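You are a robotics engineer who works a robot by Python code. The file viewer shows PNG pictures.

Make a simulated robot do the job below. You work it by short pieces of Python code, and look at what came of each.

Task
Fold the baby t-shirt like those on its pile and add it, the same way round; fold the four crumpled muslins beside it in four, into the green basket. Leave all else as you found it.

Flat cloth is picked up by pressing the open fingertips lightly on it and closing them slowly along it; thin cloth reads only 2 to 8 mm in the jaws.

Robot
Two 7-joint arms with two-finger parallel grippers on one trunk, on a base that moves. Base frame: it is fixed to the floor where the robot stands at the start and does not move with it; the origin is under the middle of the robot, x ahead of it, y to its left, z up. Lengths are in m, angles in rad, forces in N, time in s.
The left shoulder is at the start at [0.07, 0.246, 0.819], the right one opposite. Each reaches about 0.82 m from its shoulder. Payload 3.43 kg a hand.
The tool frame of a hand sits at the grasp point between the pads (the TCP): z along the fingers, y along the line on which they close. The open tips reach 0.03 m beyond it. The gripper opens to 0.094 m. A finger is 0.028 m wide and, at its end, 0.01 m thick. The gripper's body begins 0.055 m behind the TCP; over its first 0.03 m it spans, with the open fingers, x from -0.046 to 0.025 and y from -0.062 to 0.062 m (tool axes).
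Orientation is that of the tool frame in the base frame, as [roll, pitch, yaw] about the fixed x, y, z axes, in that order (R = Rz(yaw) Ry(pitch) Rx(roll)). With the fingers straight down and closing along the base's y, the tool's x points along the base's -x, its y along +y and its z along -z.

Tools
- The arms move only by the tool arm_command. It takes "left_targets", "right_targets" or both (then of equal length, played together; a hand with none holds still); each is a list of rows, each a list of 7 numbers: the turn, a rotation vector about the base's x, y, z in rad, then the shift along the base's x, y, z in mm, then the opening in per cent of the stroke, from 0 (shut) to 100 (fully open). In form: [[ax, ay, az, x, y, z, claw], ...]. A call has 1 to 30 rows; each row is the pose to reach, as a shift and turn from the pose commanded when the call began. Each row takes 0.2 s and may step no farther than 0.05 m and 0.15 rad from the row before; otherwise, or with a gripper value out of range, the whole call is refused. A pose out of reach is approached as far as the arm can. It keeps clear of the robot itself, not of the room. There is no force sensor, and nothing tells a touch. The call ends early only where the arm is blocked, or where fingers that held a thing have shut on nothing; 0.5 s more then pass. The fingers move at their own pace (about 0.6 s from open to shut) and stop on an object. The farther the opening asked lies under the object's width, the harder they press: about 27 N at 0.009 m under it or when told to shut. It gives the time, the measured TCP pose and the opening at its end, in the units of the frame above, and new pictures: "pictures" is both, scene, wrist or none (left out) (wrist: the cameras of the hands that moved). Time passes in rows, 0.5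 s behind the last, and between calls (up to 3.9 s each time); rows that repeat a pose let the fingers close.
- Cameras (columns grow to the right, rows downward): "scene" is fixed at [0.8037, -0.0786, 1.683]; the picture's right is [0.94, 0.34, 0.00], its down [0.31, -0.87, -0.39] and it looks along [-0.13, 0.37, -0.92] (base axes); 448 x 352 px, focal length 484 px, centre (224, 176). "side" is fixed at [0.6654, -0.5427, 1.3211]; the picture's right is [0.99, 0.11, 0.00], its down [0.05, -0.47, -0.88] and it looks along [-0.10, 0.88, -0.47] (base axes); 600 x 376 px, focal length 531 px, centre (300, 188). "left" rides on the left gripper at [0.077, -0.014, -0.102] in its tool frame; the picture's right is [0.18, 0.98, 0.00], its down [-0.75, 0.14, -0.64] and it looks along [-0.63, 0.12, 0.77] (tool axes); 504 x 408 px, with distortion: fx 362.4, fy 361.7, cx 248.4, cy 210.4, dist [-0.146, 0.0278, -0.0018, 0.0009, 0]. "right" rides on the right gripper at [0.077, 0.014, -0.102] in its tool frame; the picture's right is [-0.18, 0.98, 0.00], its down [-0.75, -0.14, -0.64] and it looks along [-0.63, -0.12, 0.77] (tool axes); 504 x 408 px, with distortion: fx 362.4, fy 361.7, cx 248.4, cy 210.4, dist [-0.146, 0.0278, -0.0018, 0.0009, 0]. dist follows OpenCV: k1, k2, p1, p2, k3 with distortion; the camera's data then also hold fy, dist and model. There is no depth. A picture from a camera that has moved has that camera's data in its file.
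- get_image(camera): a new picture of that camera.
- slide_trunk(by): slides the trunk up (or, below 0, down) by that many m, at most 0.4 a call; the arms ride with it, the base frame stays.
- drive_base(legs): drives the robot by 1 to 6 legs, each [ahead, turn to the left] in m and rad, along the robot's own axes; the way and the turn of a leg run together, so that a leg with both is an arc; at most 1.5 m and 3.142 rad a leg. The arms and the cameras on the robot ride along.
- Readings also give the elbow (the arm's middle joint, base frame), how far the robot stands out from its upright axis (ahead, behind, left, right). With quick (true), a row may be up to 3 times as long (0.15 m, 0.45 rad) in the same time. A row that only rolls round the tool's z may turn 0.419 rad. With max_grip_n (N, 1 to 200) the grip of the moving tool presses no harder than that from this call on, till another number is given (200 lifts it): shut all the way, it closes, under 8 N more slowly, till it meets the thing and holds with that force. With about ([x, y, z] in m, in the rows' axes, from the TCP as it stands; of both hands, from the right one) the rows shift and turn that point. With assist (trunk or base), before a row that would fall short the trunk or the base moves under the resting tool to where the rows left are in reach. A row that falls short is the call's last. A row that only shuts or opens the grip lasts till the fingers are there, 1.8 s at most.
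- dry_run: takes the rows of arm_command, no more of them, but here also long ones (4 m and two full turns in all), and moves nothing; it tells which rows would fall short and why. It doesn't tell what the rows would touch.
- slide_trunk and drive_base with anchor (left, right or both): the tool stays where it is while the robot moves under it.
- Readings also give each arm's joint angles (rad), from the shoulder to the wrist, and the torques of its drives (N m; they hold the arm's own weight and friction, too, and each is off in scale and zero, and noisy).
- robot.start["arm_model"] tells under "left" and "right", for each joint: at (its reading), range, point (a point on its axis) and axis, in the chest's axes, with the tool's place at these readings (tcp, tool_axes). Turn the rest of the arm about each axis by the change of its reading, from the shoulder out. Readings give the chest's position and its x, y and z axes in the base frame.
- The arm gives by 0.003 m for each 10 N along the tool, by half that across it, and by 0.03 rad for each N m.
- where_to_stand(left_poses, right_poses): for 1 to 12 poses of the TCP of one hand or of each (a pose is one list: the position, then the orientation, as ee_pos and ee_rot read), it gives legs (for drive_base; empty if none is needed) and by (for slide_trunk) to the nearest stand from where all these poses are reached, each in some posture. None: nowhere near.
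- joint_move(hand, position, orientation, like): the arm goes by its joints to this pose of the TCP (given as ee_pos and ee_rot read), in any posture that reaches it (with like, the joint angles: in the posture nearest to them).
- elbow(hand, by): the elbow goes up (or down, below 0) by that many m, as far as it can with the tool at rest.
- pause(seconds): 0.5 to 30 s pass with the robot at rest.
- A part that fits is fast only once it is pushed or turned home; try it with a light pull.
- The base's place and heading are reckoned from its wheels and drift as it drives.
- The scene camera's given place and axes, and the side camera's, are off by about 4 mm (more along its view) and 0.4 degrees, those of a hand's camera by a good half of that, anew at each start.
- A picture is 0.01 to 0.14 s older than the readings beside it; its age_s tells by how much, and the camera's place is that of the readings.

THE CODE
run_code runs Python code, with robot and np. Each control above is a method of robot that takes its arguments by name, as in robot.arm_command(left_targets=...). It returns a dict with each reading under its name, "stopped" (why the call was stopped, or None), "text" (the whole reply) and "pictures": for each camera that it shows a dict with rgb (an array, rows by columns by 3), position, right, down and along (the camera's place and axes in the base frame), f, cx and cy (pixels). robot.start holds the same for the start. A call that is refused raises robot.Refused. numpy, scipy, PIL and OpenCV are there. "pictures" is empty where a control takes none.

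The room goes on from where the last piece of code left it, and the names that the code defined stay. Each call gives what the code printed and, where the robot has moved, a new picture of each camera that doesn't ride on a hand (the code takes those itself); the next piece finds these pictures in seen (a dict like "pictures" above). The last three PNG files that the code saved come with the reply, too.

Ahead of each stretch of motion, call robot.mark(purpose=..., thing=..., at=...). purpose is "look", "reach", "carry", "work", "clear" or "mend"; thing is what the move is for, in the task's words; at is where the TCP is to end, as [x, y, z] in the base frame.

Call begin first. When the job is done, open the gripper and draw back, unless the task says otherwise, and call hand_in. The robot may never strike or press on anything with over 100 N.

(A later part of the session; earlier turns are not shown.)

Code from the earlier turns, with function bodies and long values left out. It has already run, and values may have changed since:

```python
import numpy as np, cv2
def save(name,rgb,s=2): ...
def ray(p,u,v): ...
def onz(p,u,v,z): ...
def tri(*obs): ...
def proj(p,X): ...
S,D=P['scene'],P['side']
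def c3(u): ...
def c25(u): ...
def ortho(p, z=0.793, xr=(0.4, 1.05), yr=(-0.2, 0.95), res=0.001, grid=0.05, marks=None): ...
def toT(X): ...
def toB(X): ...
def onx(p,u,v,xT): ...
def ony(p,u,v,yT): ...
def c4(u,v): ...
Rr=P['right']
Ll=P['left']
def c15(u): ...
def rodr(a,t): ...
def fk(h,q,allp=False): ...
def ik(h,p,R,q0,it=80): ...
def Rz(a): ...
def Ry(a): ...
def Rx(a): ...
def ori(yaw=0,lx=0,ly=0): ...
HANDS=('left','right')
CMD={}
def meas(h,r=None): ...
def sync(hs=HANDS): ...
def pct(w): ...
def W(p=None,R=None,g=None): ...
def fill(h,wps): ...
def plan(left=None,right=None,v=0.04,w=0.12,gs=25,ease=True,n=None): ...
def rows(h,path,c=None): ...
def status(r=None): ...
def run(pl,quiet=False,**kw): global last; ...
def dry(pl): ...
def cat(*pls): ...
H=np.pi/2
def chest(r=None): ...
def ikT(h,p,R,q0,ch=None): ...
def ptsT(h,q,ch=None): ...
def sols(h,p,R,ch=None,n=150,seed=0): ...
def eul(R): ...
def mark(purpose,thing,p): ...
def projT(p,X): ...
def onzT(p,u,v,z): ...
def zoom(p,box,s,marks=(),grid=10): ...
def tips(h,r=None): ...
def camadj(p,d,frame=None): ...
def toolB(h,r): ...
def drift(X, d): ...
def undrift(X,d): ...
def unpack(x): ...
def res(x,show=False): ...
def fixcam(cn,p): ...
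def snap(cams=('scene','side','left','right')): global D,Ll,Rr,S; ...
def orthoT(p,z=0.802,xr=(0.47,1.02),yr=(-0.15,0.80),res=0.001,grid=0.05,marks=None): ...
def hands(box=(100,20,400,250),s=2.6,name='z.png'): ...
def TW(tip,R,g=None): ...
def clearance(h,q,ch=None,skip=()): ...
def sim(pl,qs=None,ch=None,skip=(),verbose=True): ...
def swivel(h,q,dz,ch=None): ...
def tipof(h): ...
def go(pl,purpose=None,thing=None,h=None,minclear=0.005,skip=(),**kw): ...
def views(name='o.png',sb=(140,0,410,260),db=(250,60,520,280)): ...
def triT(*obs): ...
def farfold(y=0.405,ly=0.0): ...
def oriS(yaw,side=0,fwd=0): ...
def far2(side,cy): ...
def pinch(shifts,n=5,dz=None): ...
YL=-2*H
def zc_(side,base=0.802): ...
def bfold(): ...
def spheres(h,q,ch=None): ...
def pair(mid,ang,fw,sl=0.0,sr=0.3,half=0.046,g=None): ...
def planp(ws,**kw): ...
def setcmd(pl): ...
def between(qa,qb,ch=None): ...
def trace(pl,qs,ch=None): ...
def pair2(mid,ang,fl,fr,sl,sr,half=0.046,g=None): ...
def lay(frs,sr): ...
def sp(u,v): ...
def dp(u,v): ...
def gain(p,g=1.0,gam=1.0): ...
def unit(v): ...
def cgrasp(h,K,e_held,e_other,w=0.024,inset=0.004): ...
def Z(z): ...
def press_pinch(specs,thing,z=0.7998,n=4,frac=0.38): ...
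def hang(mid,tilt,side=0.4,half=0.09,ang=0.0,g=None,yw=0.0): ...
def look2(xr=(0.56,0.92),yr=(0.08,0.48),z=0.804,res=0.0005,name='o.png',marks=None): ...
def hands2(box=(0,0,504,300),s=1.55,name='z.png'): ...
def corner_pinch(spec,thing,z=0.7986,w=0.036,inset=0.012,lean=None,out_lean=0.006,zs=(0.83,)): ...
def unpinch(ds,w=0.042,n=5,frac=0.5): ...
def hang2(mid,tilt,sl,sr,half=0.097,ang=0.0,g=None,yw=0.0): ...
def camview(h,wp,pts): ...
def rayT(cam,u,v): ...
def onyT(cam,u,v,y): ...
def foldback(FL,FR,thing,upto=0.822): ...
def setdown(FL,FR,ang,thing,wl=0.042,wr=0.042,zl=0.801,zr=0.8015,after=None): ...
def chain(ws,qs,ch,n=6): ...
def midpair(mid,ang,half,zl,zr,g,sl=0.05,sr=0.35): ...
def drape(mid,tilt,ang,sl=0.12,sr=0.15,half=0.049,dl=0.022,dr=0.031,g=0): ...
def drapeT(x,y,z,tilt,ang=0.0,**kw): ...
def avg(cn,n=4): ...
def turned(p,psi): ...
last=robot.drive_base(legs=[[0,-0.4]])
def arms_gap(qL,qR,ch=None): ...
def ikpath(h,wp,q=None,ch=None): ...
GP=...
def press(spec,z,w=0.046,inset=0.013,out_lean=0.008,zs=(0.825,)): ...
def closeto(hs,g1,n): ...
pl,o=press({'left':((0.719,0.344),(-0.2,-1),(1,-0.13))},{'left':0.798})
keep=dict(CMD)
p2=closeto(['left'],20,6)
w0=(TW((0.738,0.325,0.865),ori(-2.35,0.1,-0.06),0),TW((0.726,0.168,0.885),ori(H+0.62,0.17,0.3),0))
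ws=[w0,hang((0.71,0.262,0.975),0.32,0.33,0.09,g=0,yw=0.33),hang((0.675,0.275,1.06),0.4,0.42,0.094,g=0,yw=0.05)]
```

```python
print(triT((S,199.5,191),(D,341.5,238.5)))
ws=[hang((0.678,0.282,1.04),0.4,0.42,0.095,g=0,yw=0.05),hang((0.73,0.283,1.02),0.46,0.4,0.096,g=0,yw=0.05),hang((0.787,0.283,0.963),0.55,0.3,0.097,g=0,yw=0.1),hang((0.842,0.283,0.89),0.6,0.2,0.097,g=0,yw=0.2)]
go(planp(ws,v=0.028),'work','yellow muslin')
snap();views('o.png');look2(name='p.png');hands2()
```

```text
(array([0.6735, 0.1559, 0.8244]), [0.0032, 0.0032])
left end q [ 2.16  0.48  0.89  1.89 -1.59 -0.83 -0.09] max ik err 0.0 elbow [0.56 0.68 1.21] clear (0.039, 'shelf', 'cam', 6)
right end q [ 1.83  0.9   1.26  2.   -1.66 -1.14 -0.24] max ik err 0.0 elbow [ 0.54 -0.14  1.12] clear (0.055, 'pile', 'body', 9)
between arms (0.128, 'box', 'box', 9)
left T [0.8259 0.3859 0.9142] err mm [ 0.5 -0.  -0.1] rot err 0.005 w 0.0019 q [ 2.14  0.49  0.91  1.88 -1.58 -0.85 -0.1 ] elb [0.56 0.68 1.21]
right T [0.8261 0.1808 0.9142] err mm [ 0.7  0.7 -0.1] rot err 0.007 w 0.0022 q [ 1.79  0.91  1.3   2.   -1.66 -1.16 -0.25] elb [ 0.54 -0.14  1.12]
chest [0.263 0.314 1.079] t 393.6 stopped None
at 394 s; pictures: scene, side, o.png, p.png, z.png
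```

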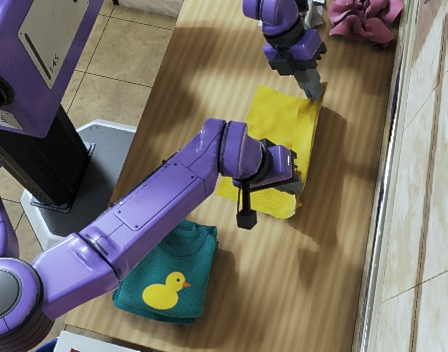

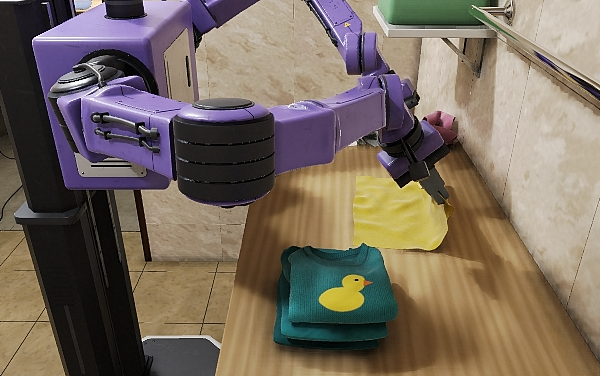

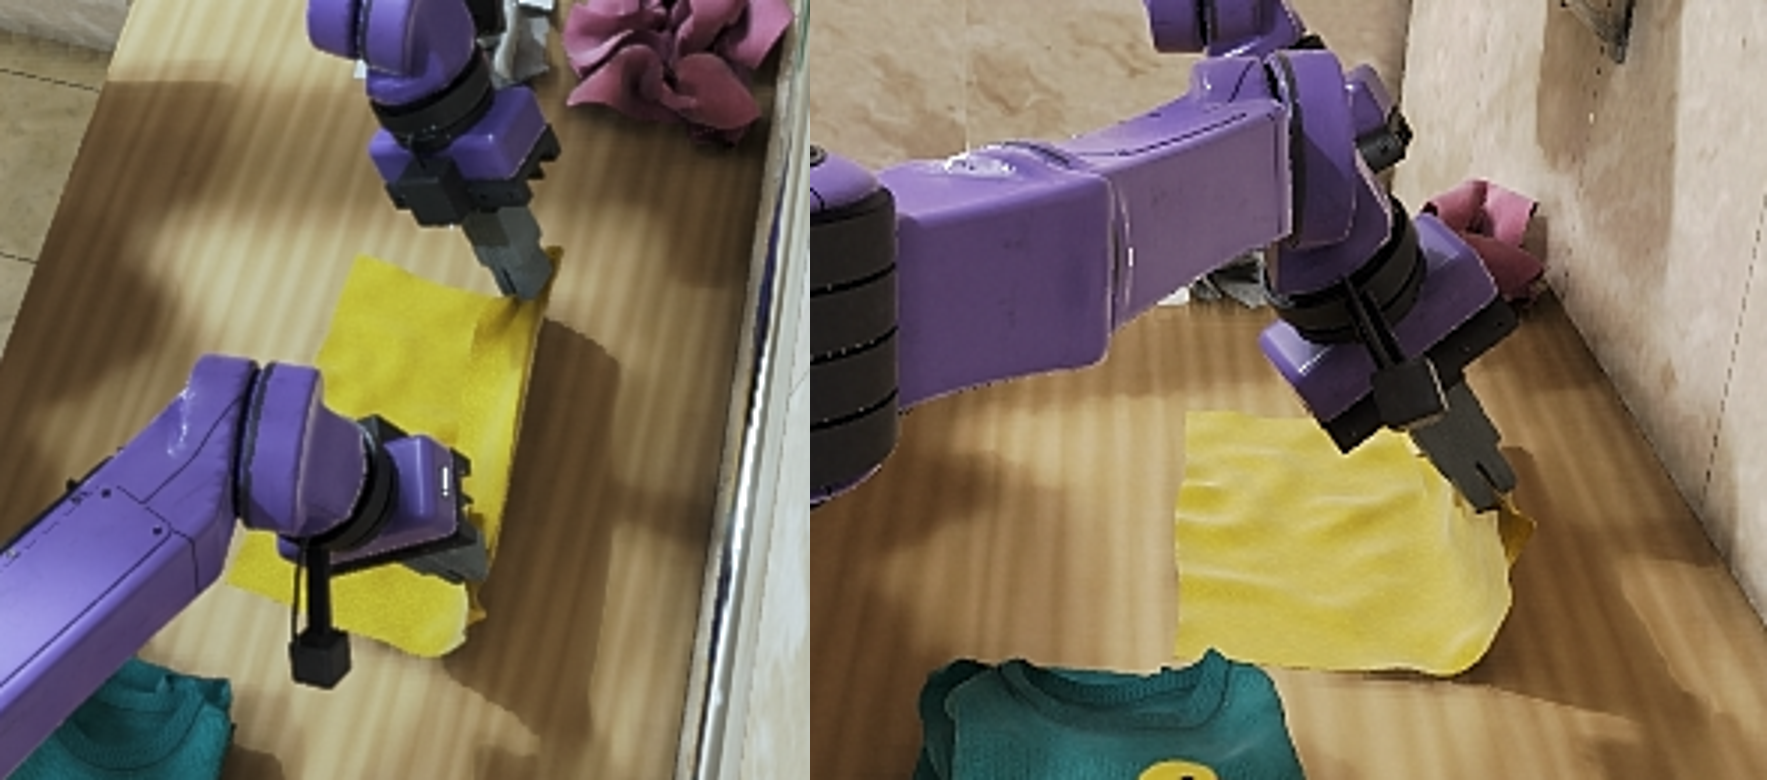

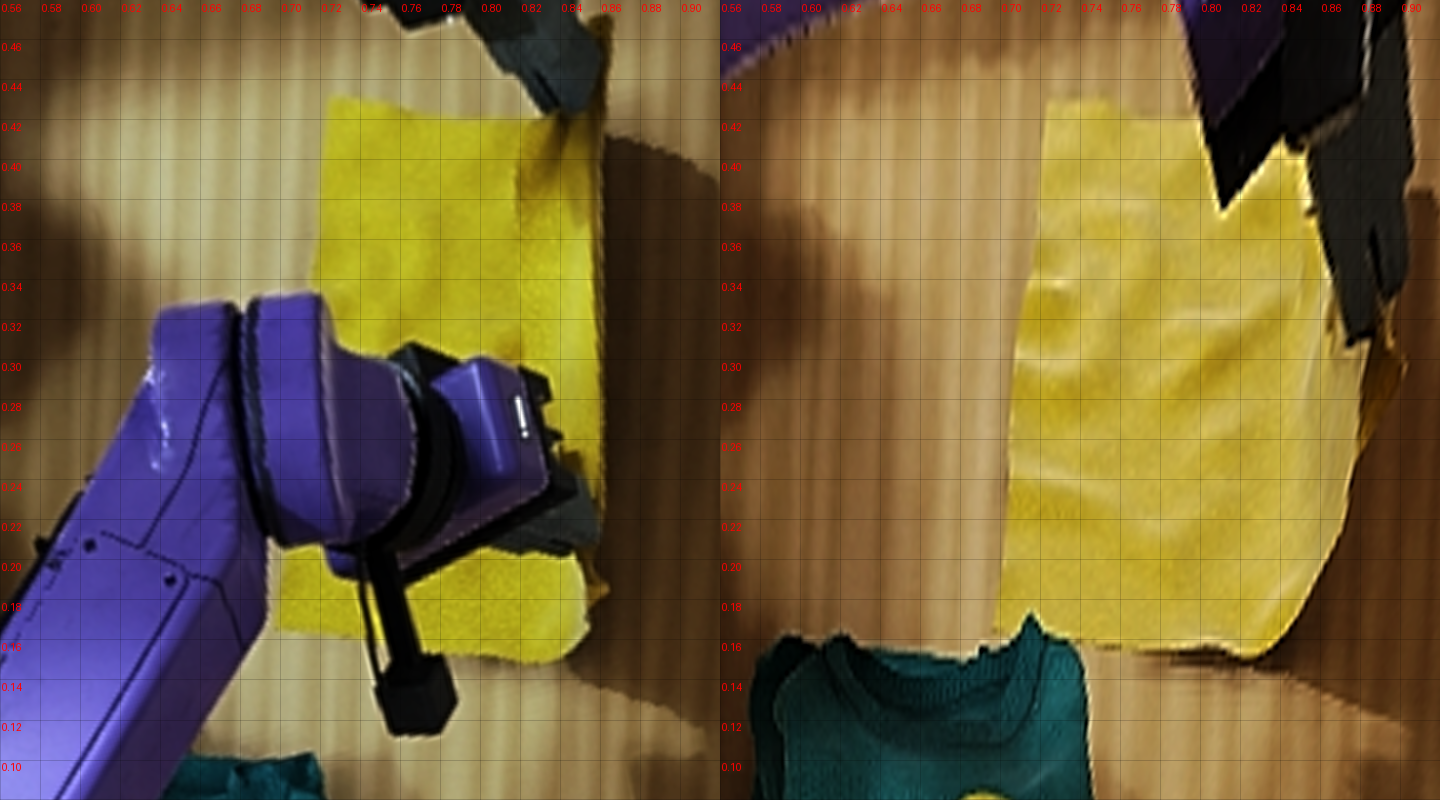

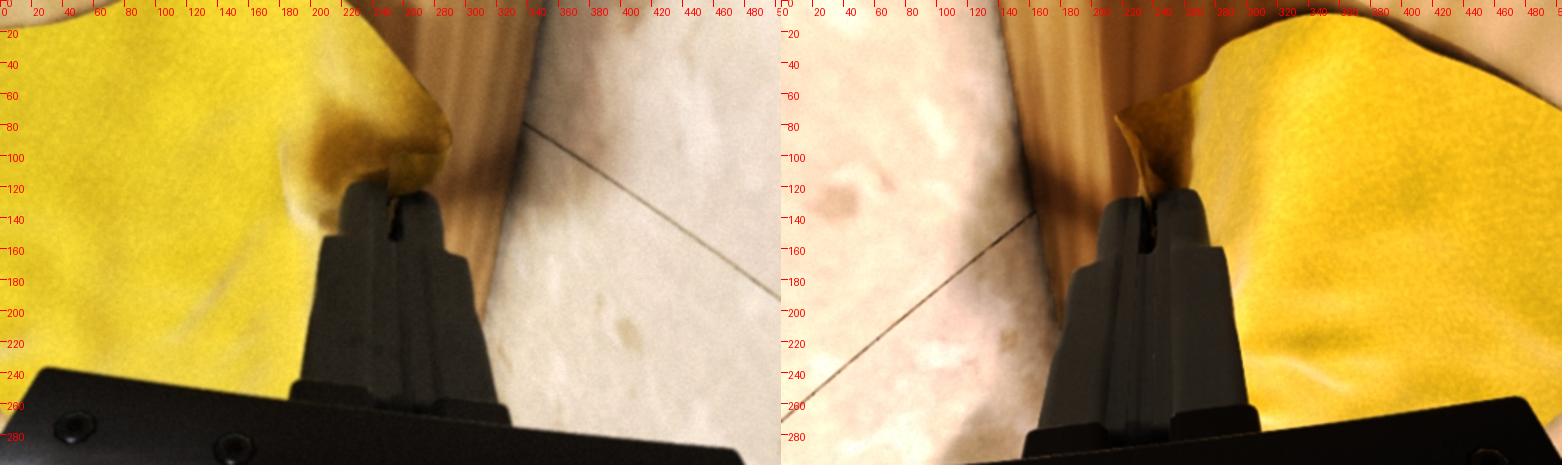

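```python
FL,FR=(0.768,0.386),(0.742,0.195)
p0=planp([hang((0.858,0.281,0.884),0.66,0.16,0.096,ang=-0.11,g=0,yw=0.22)],v=0.015,ease=False)
FLv=np.array(list(FL)+[0.]);FRv=np.array(list(FR)+[0.]);mid=(FLv+FRv)/2;u=FLv-FRv;half=np.linalg.norm(u)/2;ang=np.arctan2(-u[0],u[1]);f=Rz(ang)@np.array([1.,0,0]);print(ang,half)
keep=dict(CMD);setcmd(p0)
ws=[hang(mid+0.07*f+Z(0.868),0.46,0.1,half-0.001,ang=ang,g=0,yw=0.38),hang(mid+0.037*f+Z(0.84),0.22,0.02,half,ang=ang,g=0,yw=0.6),hang(mid+0.013*f+Z(0.821),0.0,0.0,half,ang=ang,g=0,yw=0.75)]
p1=planp(ws,v=0.022);CMD.update(keep)
go(cat(p0,p1),'work','yellow muslin')
snap();look2(name='p.png');hands2()
```

```text
-0.13529406912993933 0.09638075534047241
left end q [ 1.94  0.32  0.99  1.55 -0.79 -1.36 -1.05] max ik err 0.0 elbow [0.6  0.63 1.17] clear (0.01, 'shelf', 'fore', 9)
right end q [ 1.76  0.68  1.24  1.8  -1.   -1.59 -0.61] max ik err 0.0 elbow [ 0.58 -0.08  1.12] clear (0.046, 'pile', 'body', 9)
between arms (0.068, 'body', 'body', 9)
left T [0.781  0.3842 0.8507] err mm [ 0.2 -0.  -0.3] rot err 0.005 w 0.0019 q [ 1.94  0.31  0.99  1.54 -0.78 -1.36 -1.06] elb [0.6  0.63 1.17]
right T [0.7551 0.194  0.8514] err mm [0.2 0.7 0.4] rot err 0.005 w 0.0022 q [ 1.76  0.68  1.25  1.8  -1.   -1.6  -0.61] elb [ 0.58 -0.09  1.12]
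chest [0.263 0.314 1.079] t 396.4 stopped None
at 396 s; pictures: scene, side, p.png, z.png
```

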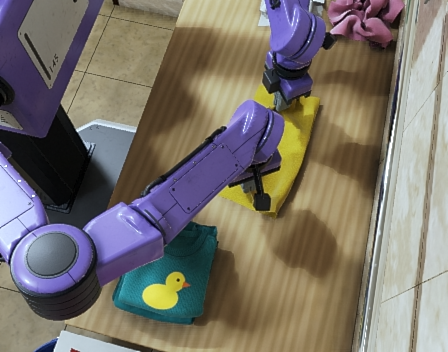

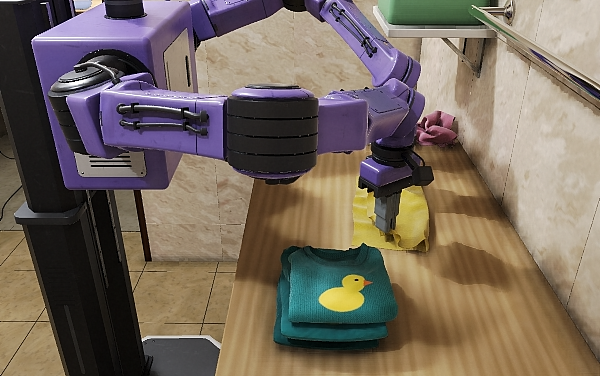

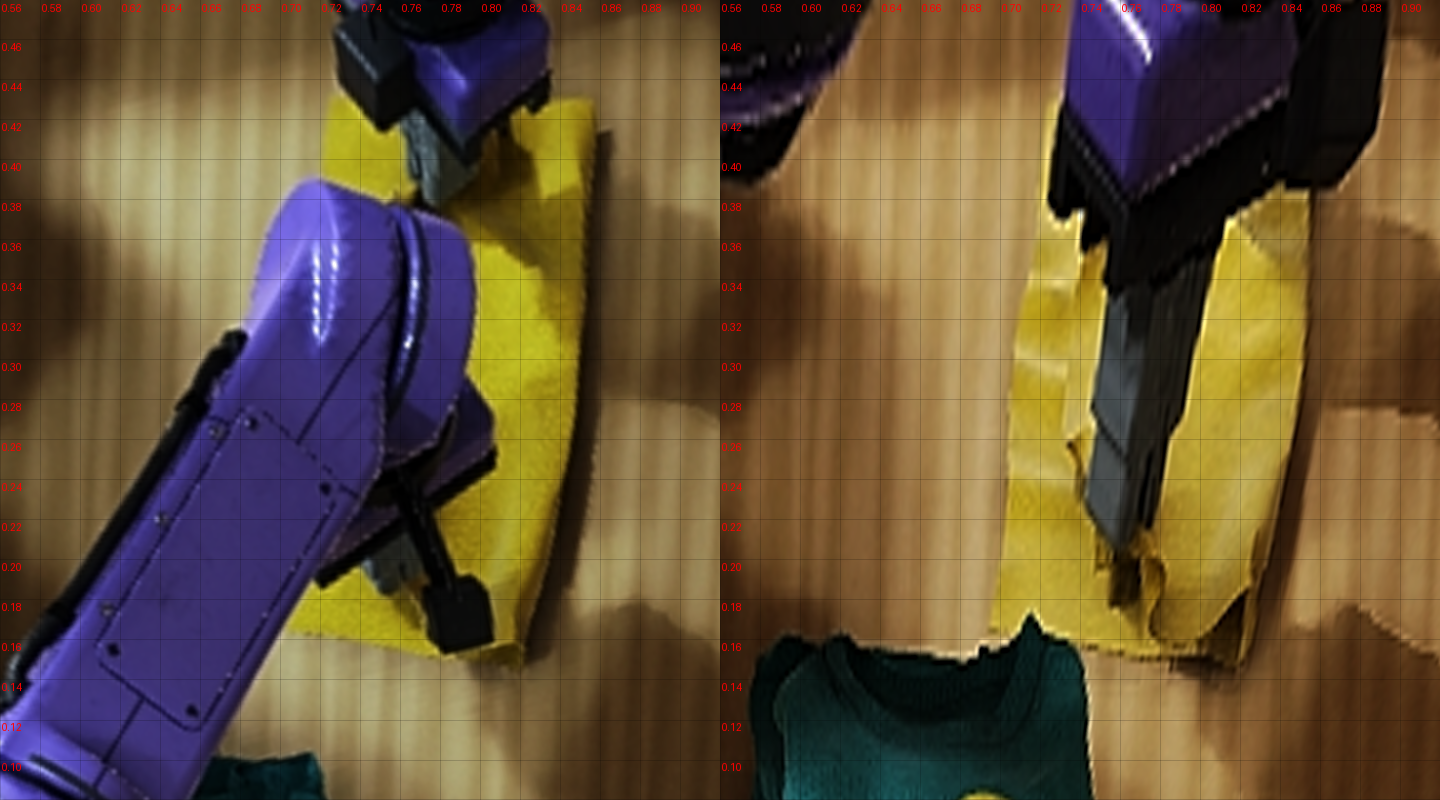

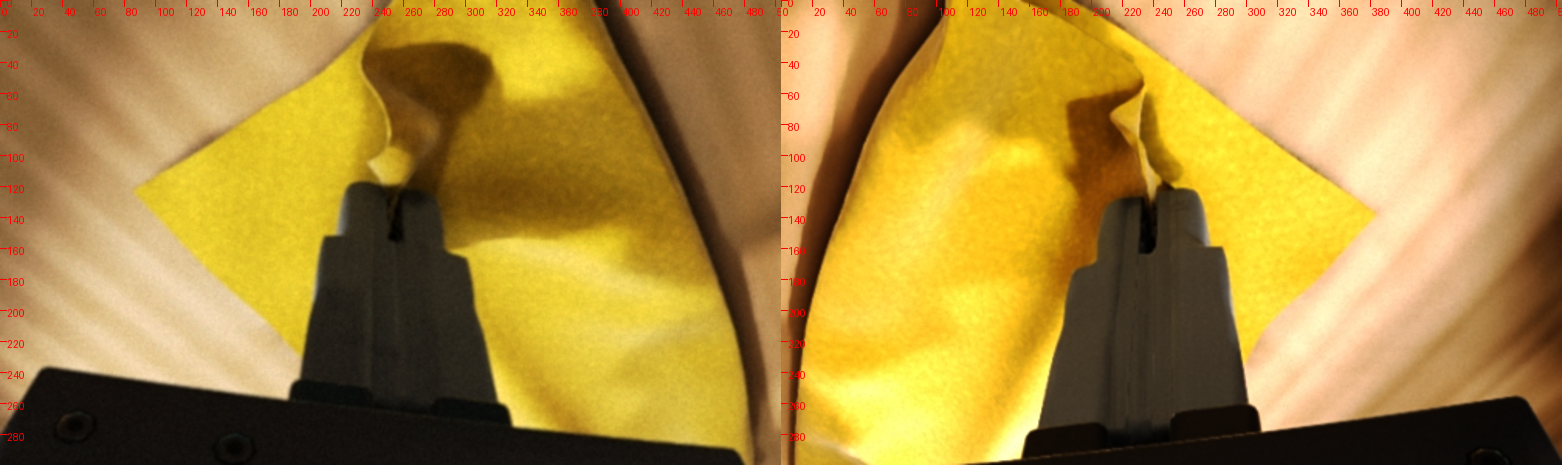

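```python
setdown((0.765,0.386),(0.738,0.194),ang,'yellow muslin',wl=0.047,wr=0.042,zl=0.8013,zr=0.8023,
        after=([TW((0.75,0.385,0.87),ori(-2.6,0.12,0))],[TW((0.715,0.19,0.872),ori(H+0.35,0.12,0))]))
snap();views('o.png');look2(name='p.png');hands2()
```

```text
left end q [ 2.1   0.41  1.01  1.81 -0.89 -1.33 -1.03] max ik err 0.0001 elbow [0.57 0.66 1.21] clear (0.015, 'shelf', 'fore', 0)
right end q [ 1.94  0.79  1.22  2.07 -1.03 -1.6  -0.18] max ik err 0.0002 elbow [ 0.55 -0.11  1.15] clear (0.028, 'pile', 'body', 7)
between arms (0.067, 'body', 'body', 2)
left T [0.7468 0.3852 0.8991] err mm [ 0.4  0.2 -0.7] rot err 0.005 w 0.0474 q [ 2.1   0.42  1.02  1.81 -0.89 -1.34 -1.02] elb [0.57 0.66 1.2 ]
right T [0.7116 0.1905 0.9022] err mm [0.1 0.5 0.4] rot err 0.005 w 0.0419 q [ 1.95  0.78  1.22  2.07 -1.02 -1.6  -0.18] elb [ 0.55 -0.11  1.15]
chest [0.263 0.314 1.078] t 399.6 stopped None
at 400 s; pictures: scene, side, o.png, p.png, z.png
```

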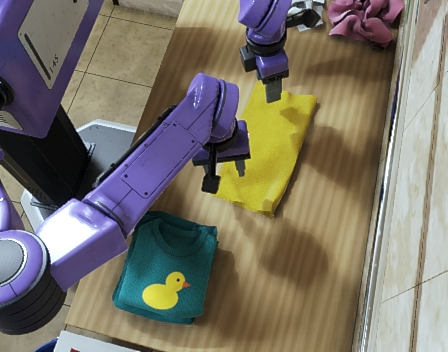

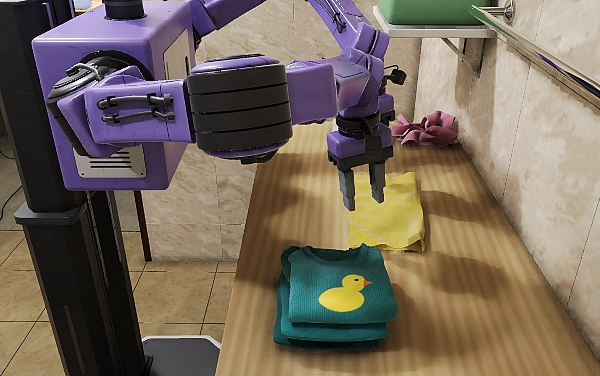

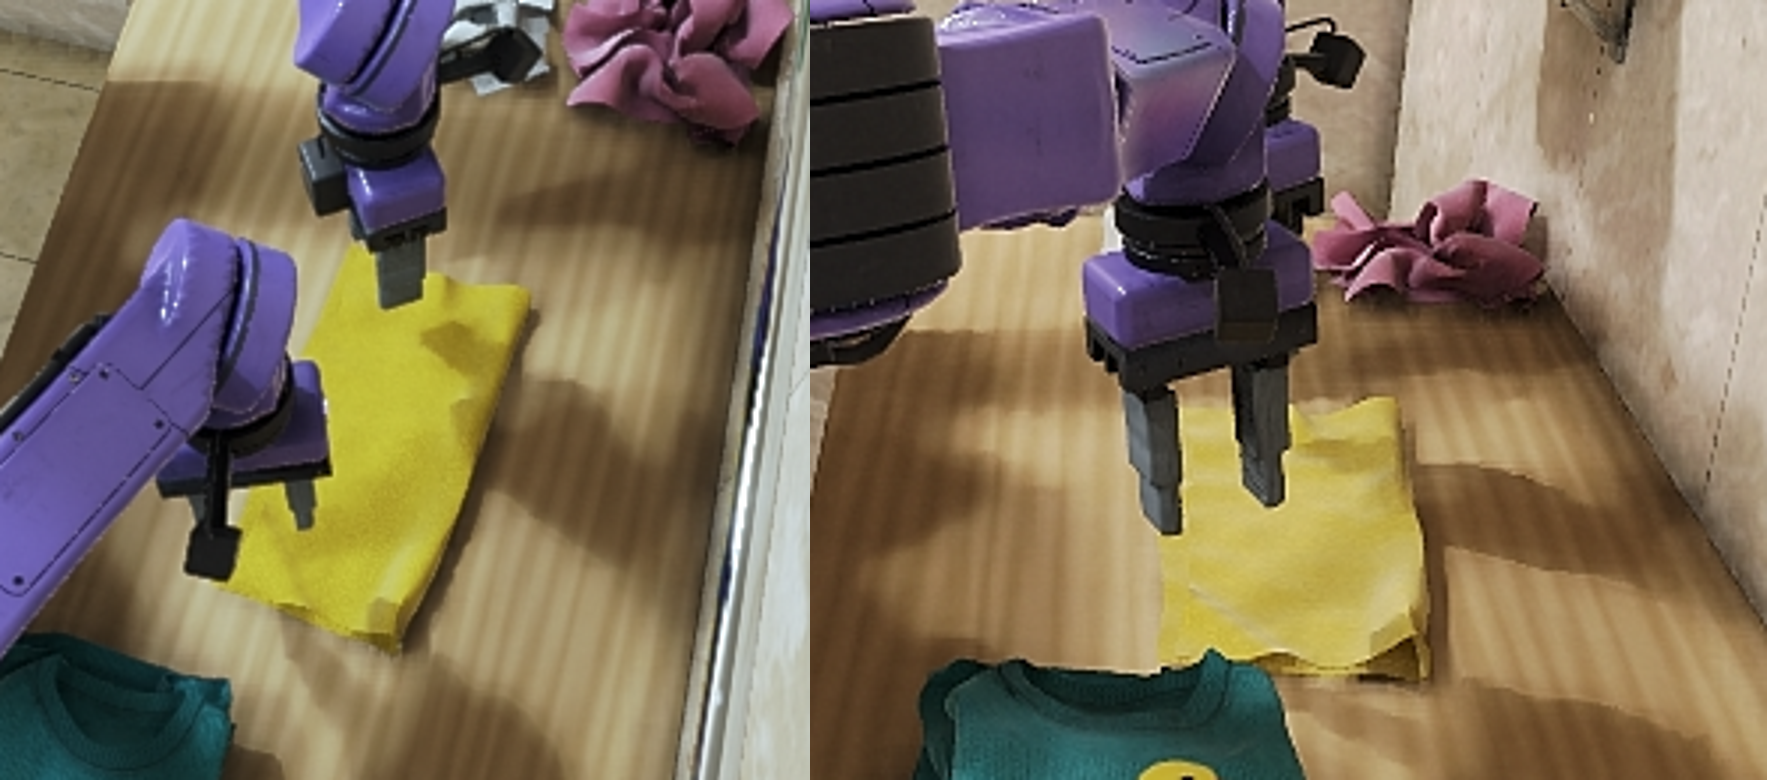

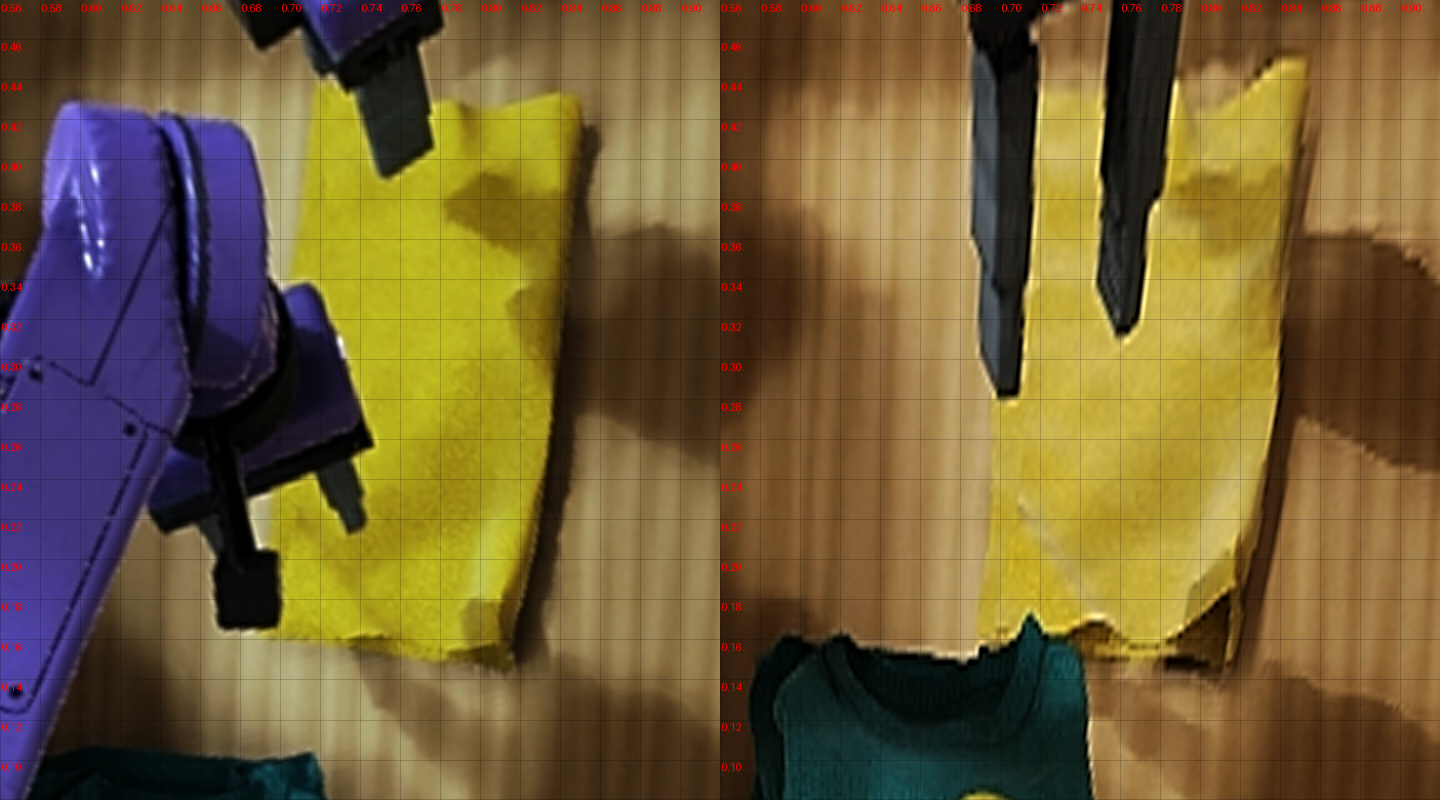

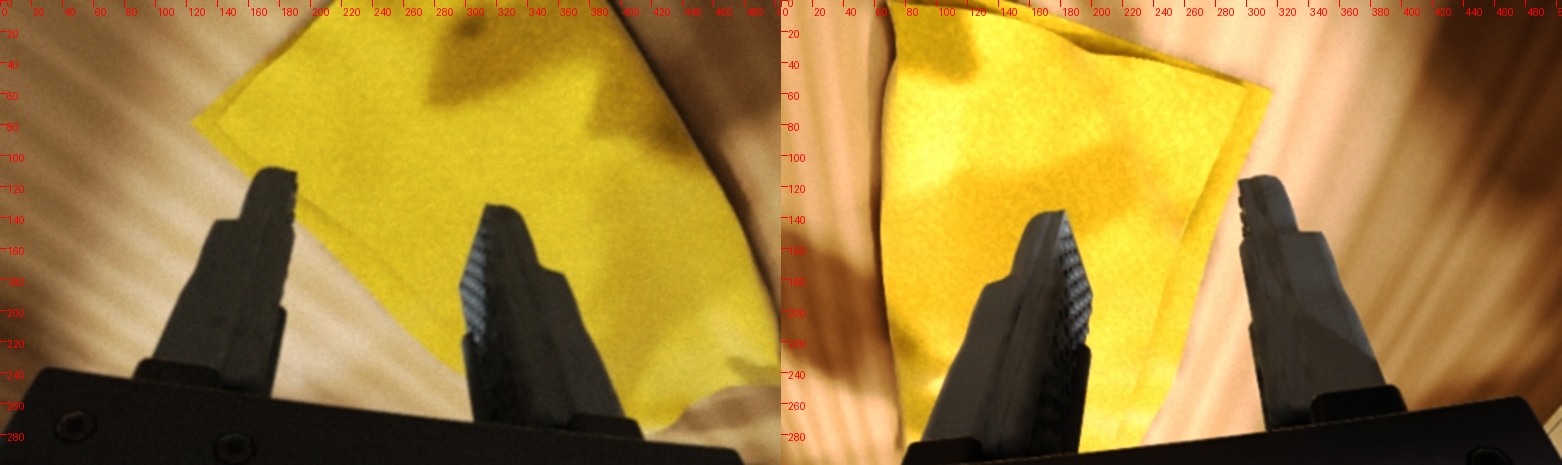

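```python
def hp(cam,s=12,k=3):
    im=np.asarray(cam['rgb']).astype(np.float32);b=cv2.GaussianBlur(im,(0,0),s);q=dict(cam);q['rgb']=np.clip(b*0.8+k*(cv2.GaussianBlur(im,(0,0),0.8)-b),0,255);return q
a=orthoT(hp(Ll),0.803,(0.66,0.88),(0.13,0.45),0.0004,0.02)
b=orthoT(hp(Rr),0.803,(0.66,0.88),(0.13,0.45),0.0004,0.02)
save('o.png',np.hstack([a,b]),1)
```

```text
at 400 s; pictures: o.png
```

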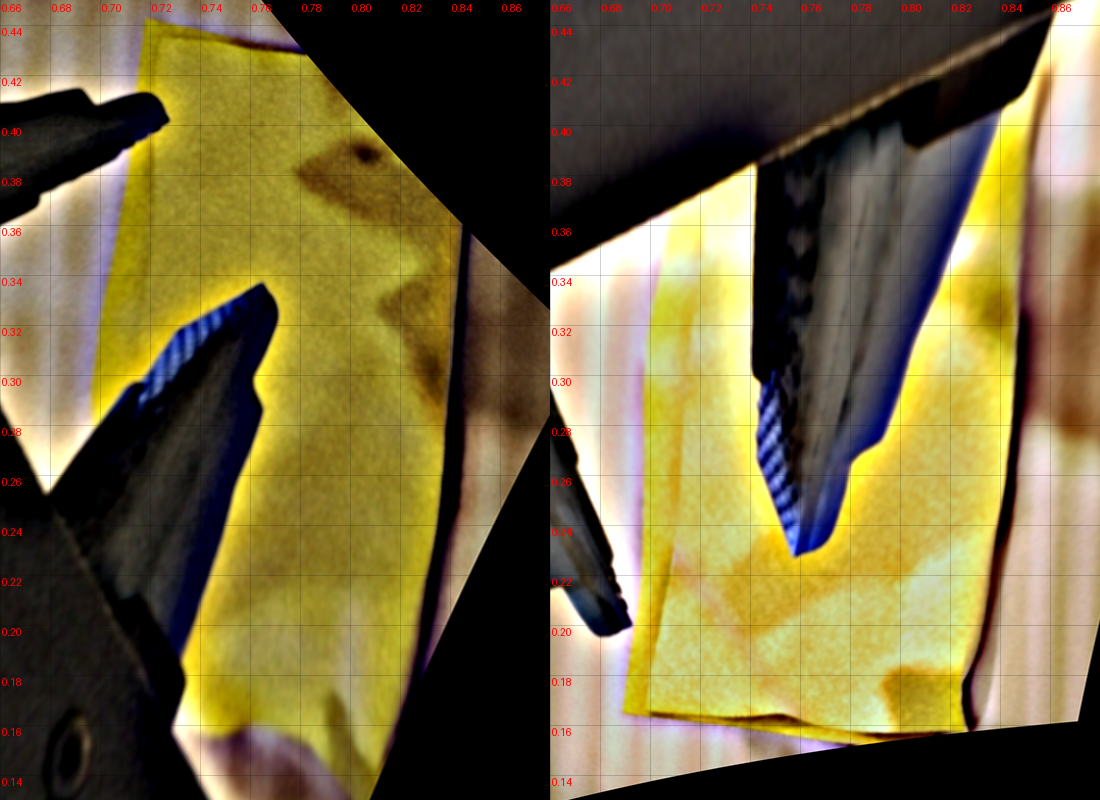

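```python
ang0=-H-0.115;mid=(0.773,0.2935);half=0.0545;gw=0.05/0.00094;sl,sr=0.08,0.14
w0=(TW((0.795,0.34,0.868),ori(-2.95,0.04,-0.03),gw),TW((0.708,0.25,0.868),ori(H-0.6,0.18,0.03),gw))
w1=(TW((0.826,0.295,0.848),ori(YL-0.08,-0.06,0),gw),TW((0.714,0.295,0.85),ori(0.1,0.16,0),gw))
pl=planp([w0,w1,midpair(mid,ang0,half,0.812,0.812,gw,sl,sr)],v=0.035,w=0.14)
print(midpair(mid,ang0,half,0.812,0.812,gw,sl,sr)[0][0],midpair(mid,ang0,half,0.812,0.812,gw,sl,sr)[1][0])
keep=dict(CMD);setcmd(pl)
p2=planp([midpair(mid,ang0,half,0.8003,0.8010,gw,sl,sr)],v=0.006,ease=False);setcmd(p2)
p3=closeto(HANDS,0,9);CMD.update(keep)
go(cat(pl,p2,p3),'reach','yellow muslin')
snap();hands2();look2(xr=(0.64,0.88),yr=(0.11,0.45),res=0.0004,name='p.png')
```

```text
[0.82952162 0.28697121 0.84190405] [0.71470134 0.30023406 0.84170648]
left end q [ 1.65 -0.07  1.19  0.89 -0.7  -1.66 -1.88] max ik err 0.0002 elbow [0.62 0.52 1.09] clear (0.022, 'shelf', 'fore', 10)
right end q [ 2.03  0.25  0.94  1.85 -1.06 -1.17  1.89] max ik err 0.0002 elbow [0.6  0.03 1.19] clear (0.08, 'table', 'body', 18)
between arms (0.007, 'fore', 'wrist', 16)
left T [0.8285 0.2872 0.8315] err mm [-1.   0.2  1.3] rot err 0.006 w 0.0029 q [ 1.67 -0.07  1.16  0.9  -0.68 -1.64 -1.89] elb [0.61 0.52 1.1 ]
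right T [0.7146 0.3009 0.8335] err mm [-0.1  0.7  2.8] rot err 0.005 w 0.0022 q [ 2.04  0.25  0.94  1.84 -1.05 -1.16  1.89] elb [0.6  0.03 1.19]
chest [0.262 0.314 1.079] t 411.2 stopped None
at 411 s; pictures: scene, side, z.png, p.png
```

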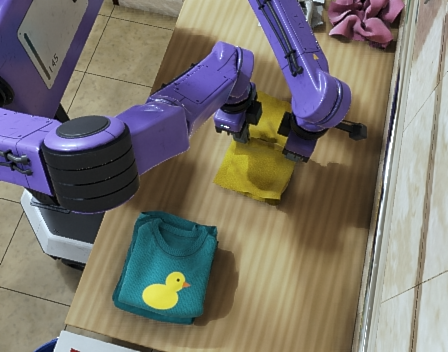

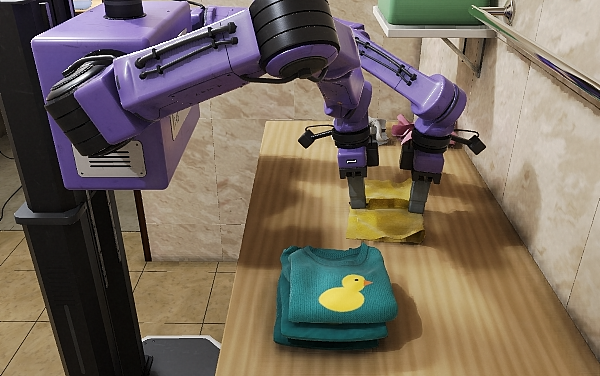

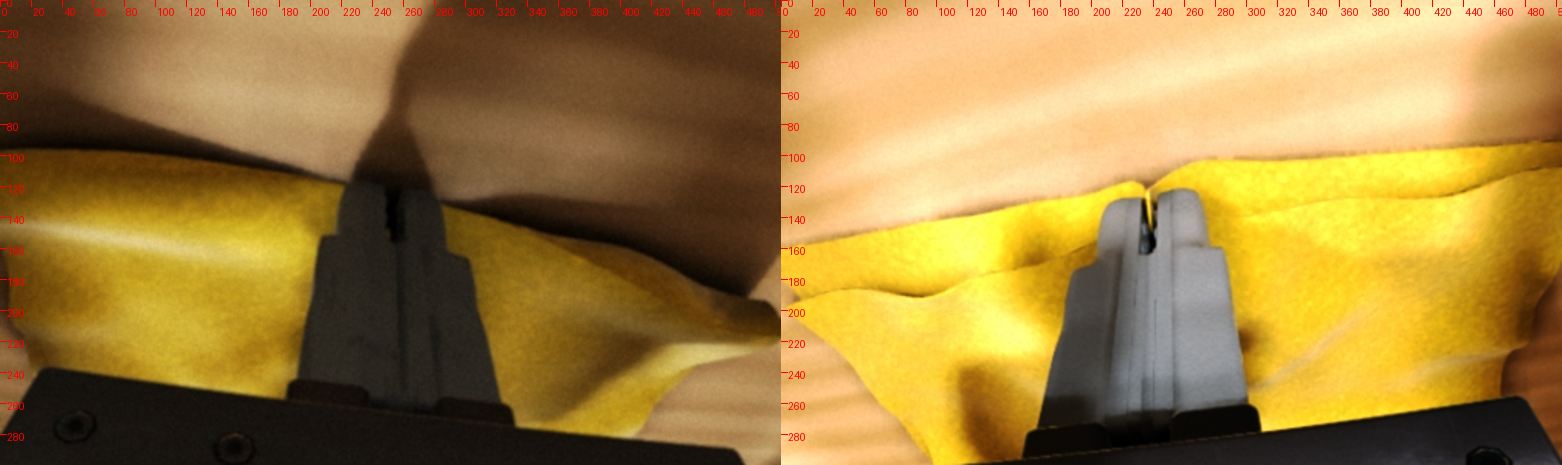

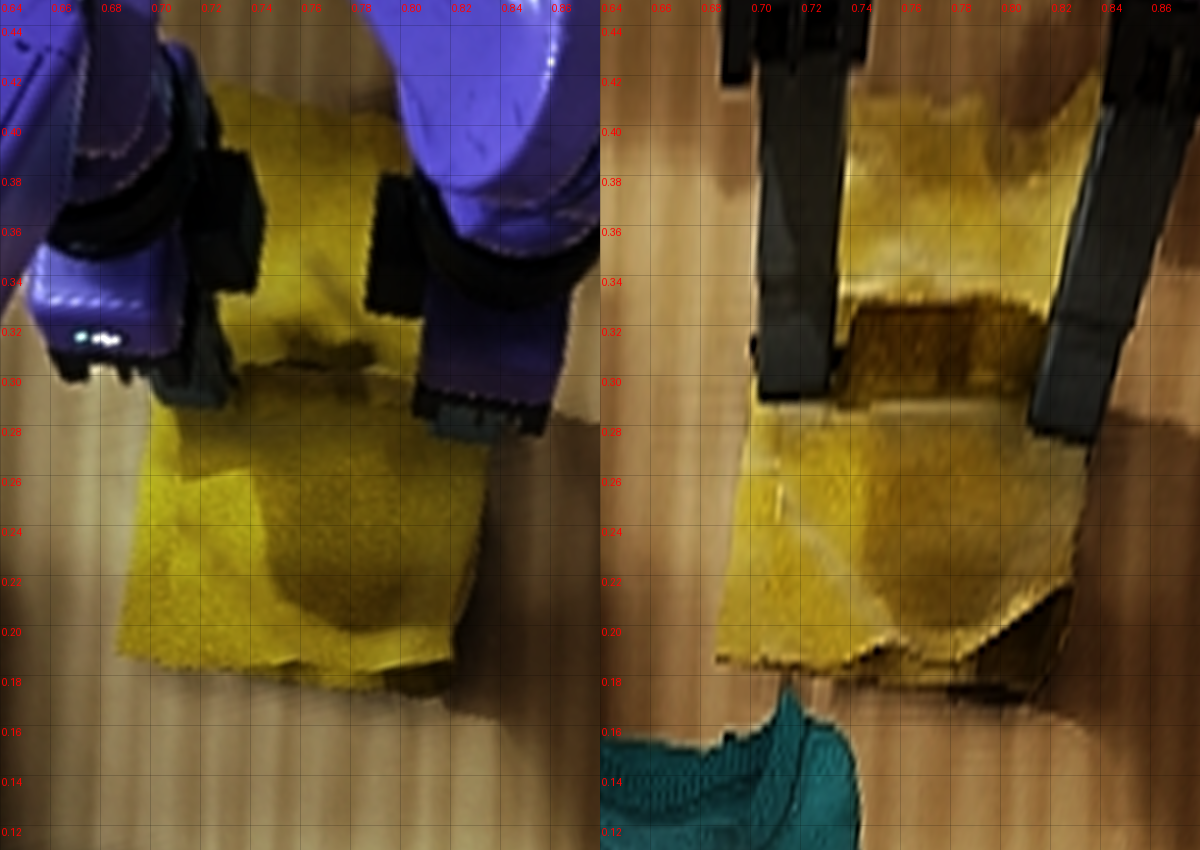

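```python
kw=dict(half=0.057,dl=0.024,dr=0.024)
ws=[drape((0.772,0.2935,0.836),0,ang0,0.08,0.14,**kw),drape((0.765,0.293,0.89),0,ang0,0.08,0.15,**kw),drape((0.748,0.295,0.975),0.03,-1.5,0.08,0.17,**kw),drape((0.727,0.312,1.03),0.2,-0.92,0.08,0.14,**kw),drape((0.712,0.335,1.075),0.4,-0.43,0.08,0.12,**kw)]
go(planp(ws,v=[0.008,0.025,0.033,0.035,0.035],w=0.125),'carry','yellow muslin')
snap();hands2();views('o.png',db=(250,20,520,240))
```

```text
left end q [ 2.52  0.61  1.05  1.92 -0.66 -1.27 -0.58] max ik err 0.0001 elbow [0.48 0.71 1.28] clear (0.016, 'rail', 'cam', 8)
right end q [ 2.31  0.48  1.4   1.98 -0.74 -1.82  0.87] max ik err 0.0001 elbow [ 0.54 -0.04  1.26] clear (0.083, 'table', 'body', 0)
between arms (0.006, 'fore', 'wrist', 0)
left T [0.7341 0.3883 1.08  ] err mm [ 0.3  0.1 -0.5] rot err 0.005 w 0.0029 q [ 2.5   0.62  1.08  1.92 -0.67 -1.28 -0.56] elb [0.49 0.71 1.27]
right T [0.6863 0.2842 1.0805] err mm [0.4 0.7 0. ] rot err 0.007 w 0.0022 q [ 2.31  0.48  1.4   1.98 -0.74 -1.82  0.87] elb [ 0.54 -0.03  1.26]
chest [0.263 0.314 1.079] t 415.6 stopped None
at 416 s; pictures: scene, side, z.png, o.png
```

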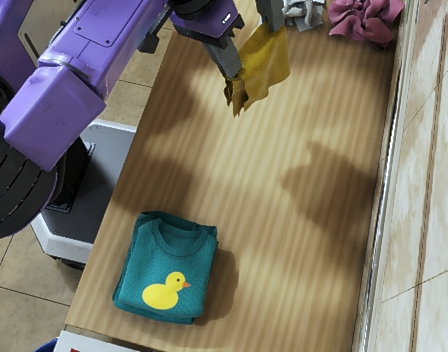

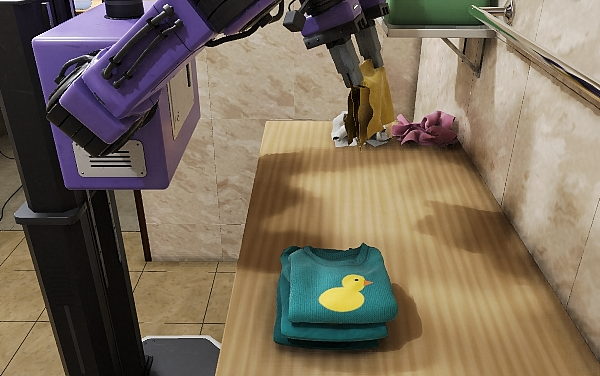

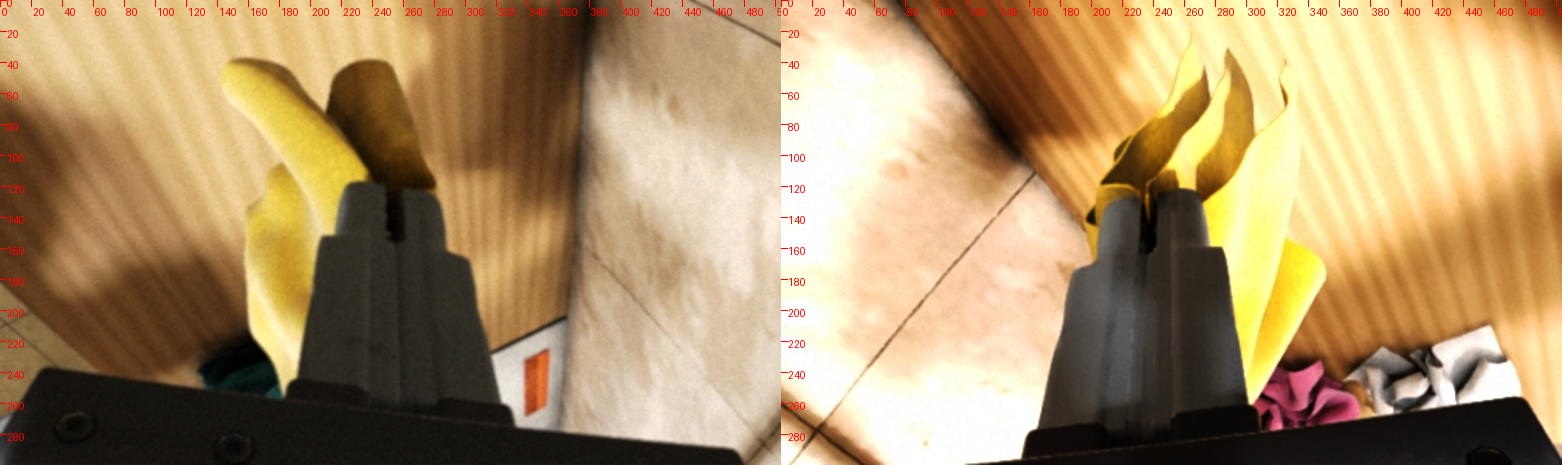

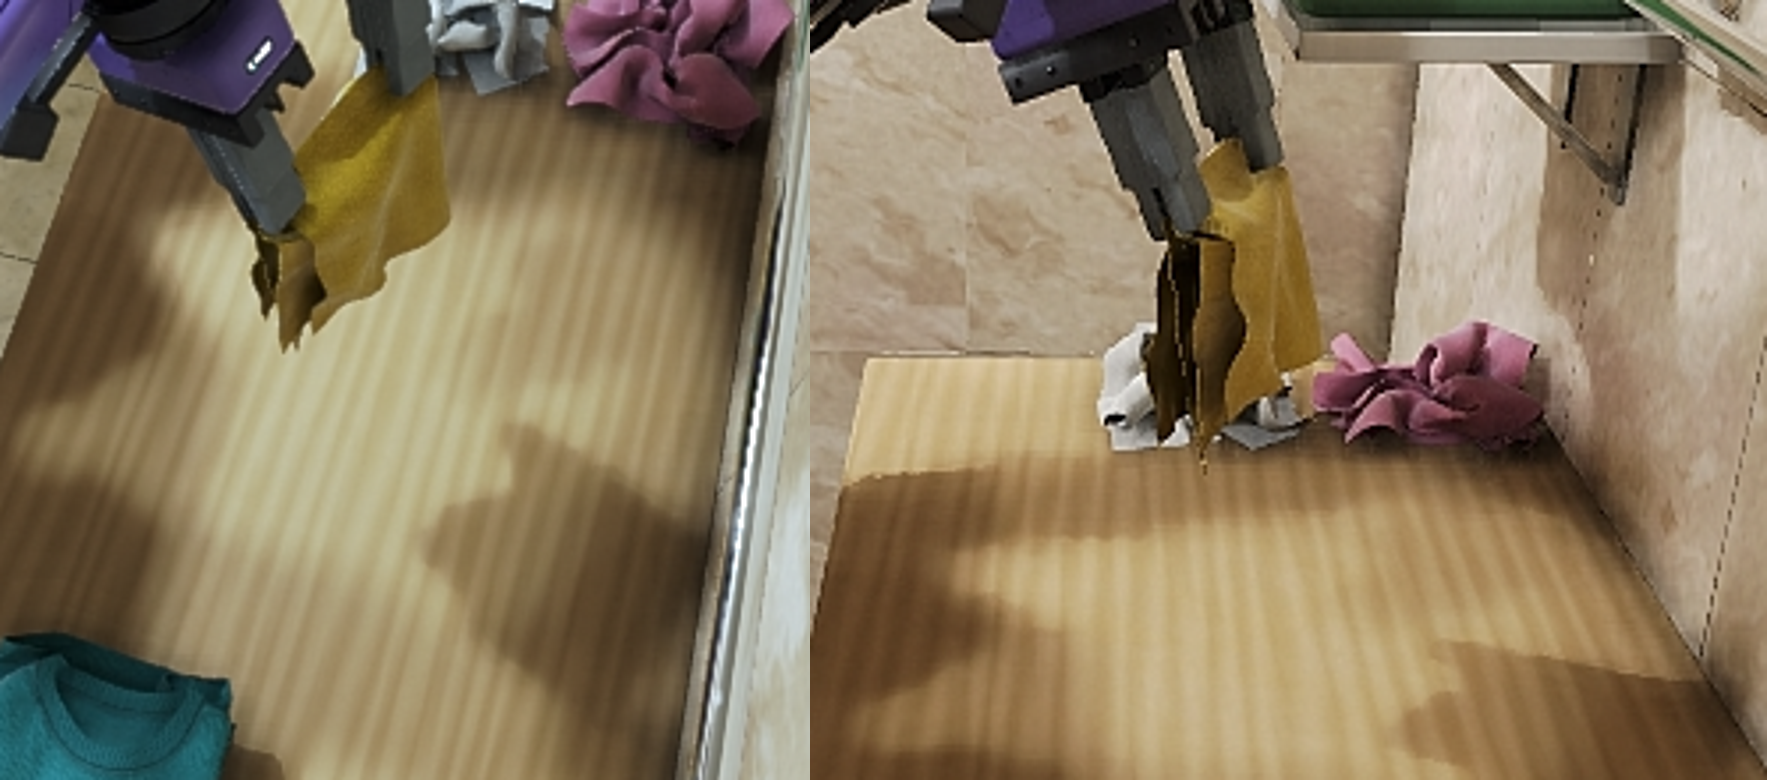

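```python
def to_basket(thing):
    global last
    mark('carry',thing,CMD['left'][0]+Z(0.17))
    last=robot.slide_trunk(by=0.17);assert not last['stopped'],last['text'];sync()
    c0=chest()[0]*[1,1,0]
    mark('carry',thing,c0+Rz(0.39)@(CMD['left'][0]-c0))
    last=robot.drive_base(legs=[[0,0.39]]);print(last['stopped']);sync();status()
    c,Rc=chest();print('heading',np.arctan2(Rc[1,0],Rc[0,0]),tipof('left'),tipof('right'))
    snap()
    a=orthoT(gain(Rr,1,1.2),1.173,(0.72,1.04),(0.46,0.82),0.0005,0.02);b=orthoT(gain(Ll,1.3,1.2),1.173,(0.72,1.04),(0.46,0.82),0.0005,0.02)
    save('o.png',np.hstack([a,b]),1);hands2(box=(0,0,504,330))
to_basket('yellow muslin')
```

```text
None
left T [0.6709 0.5614 1.2504] err mm [0. 0. 0.] rot err 0.0 w 0.0029 q [ 2.49  0.62  1.09  1.92 -0.68 -1.3  -0.55] elb [0.32 0.77 1.44]
right T [0.6664 0.4473 1.2506] err mm [0. 0. 0.] rot err 0.0 w 0.0022 q [ 2.31  0.48  1.41  1.98 -0.74 -1.83  0.87] elb [0.66 0.1  1.43]
chest [0.263 0.313 1.249] t 420.0 stopped None
heading 0.4120578868734088 [0.68238344 0.55842134 1.2228453 ] [0.67804006 0.45040799 1.22312443]
at 420 s; pictures: scene, side, o.png, z.png
```

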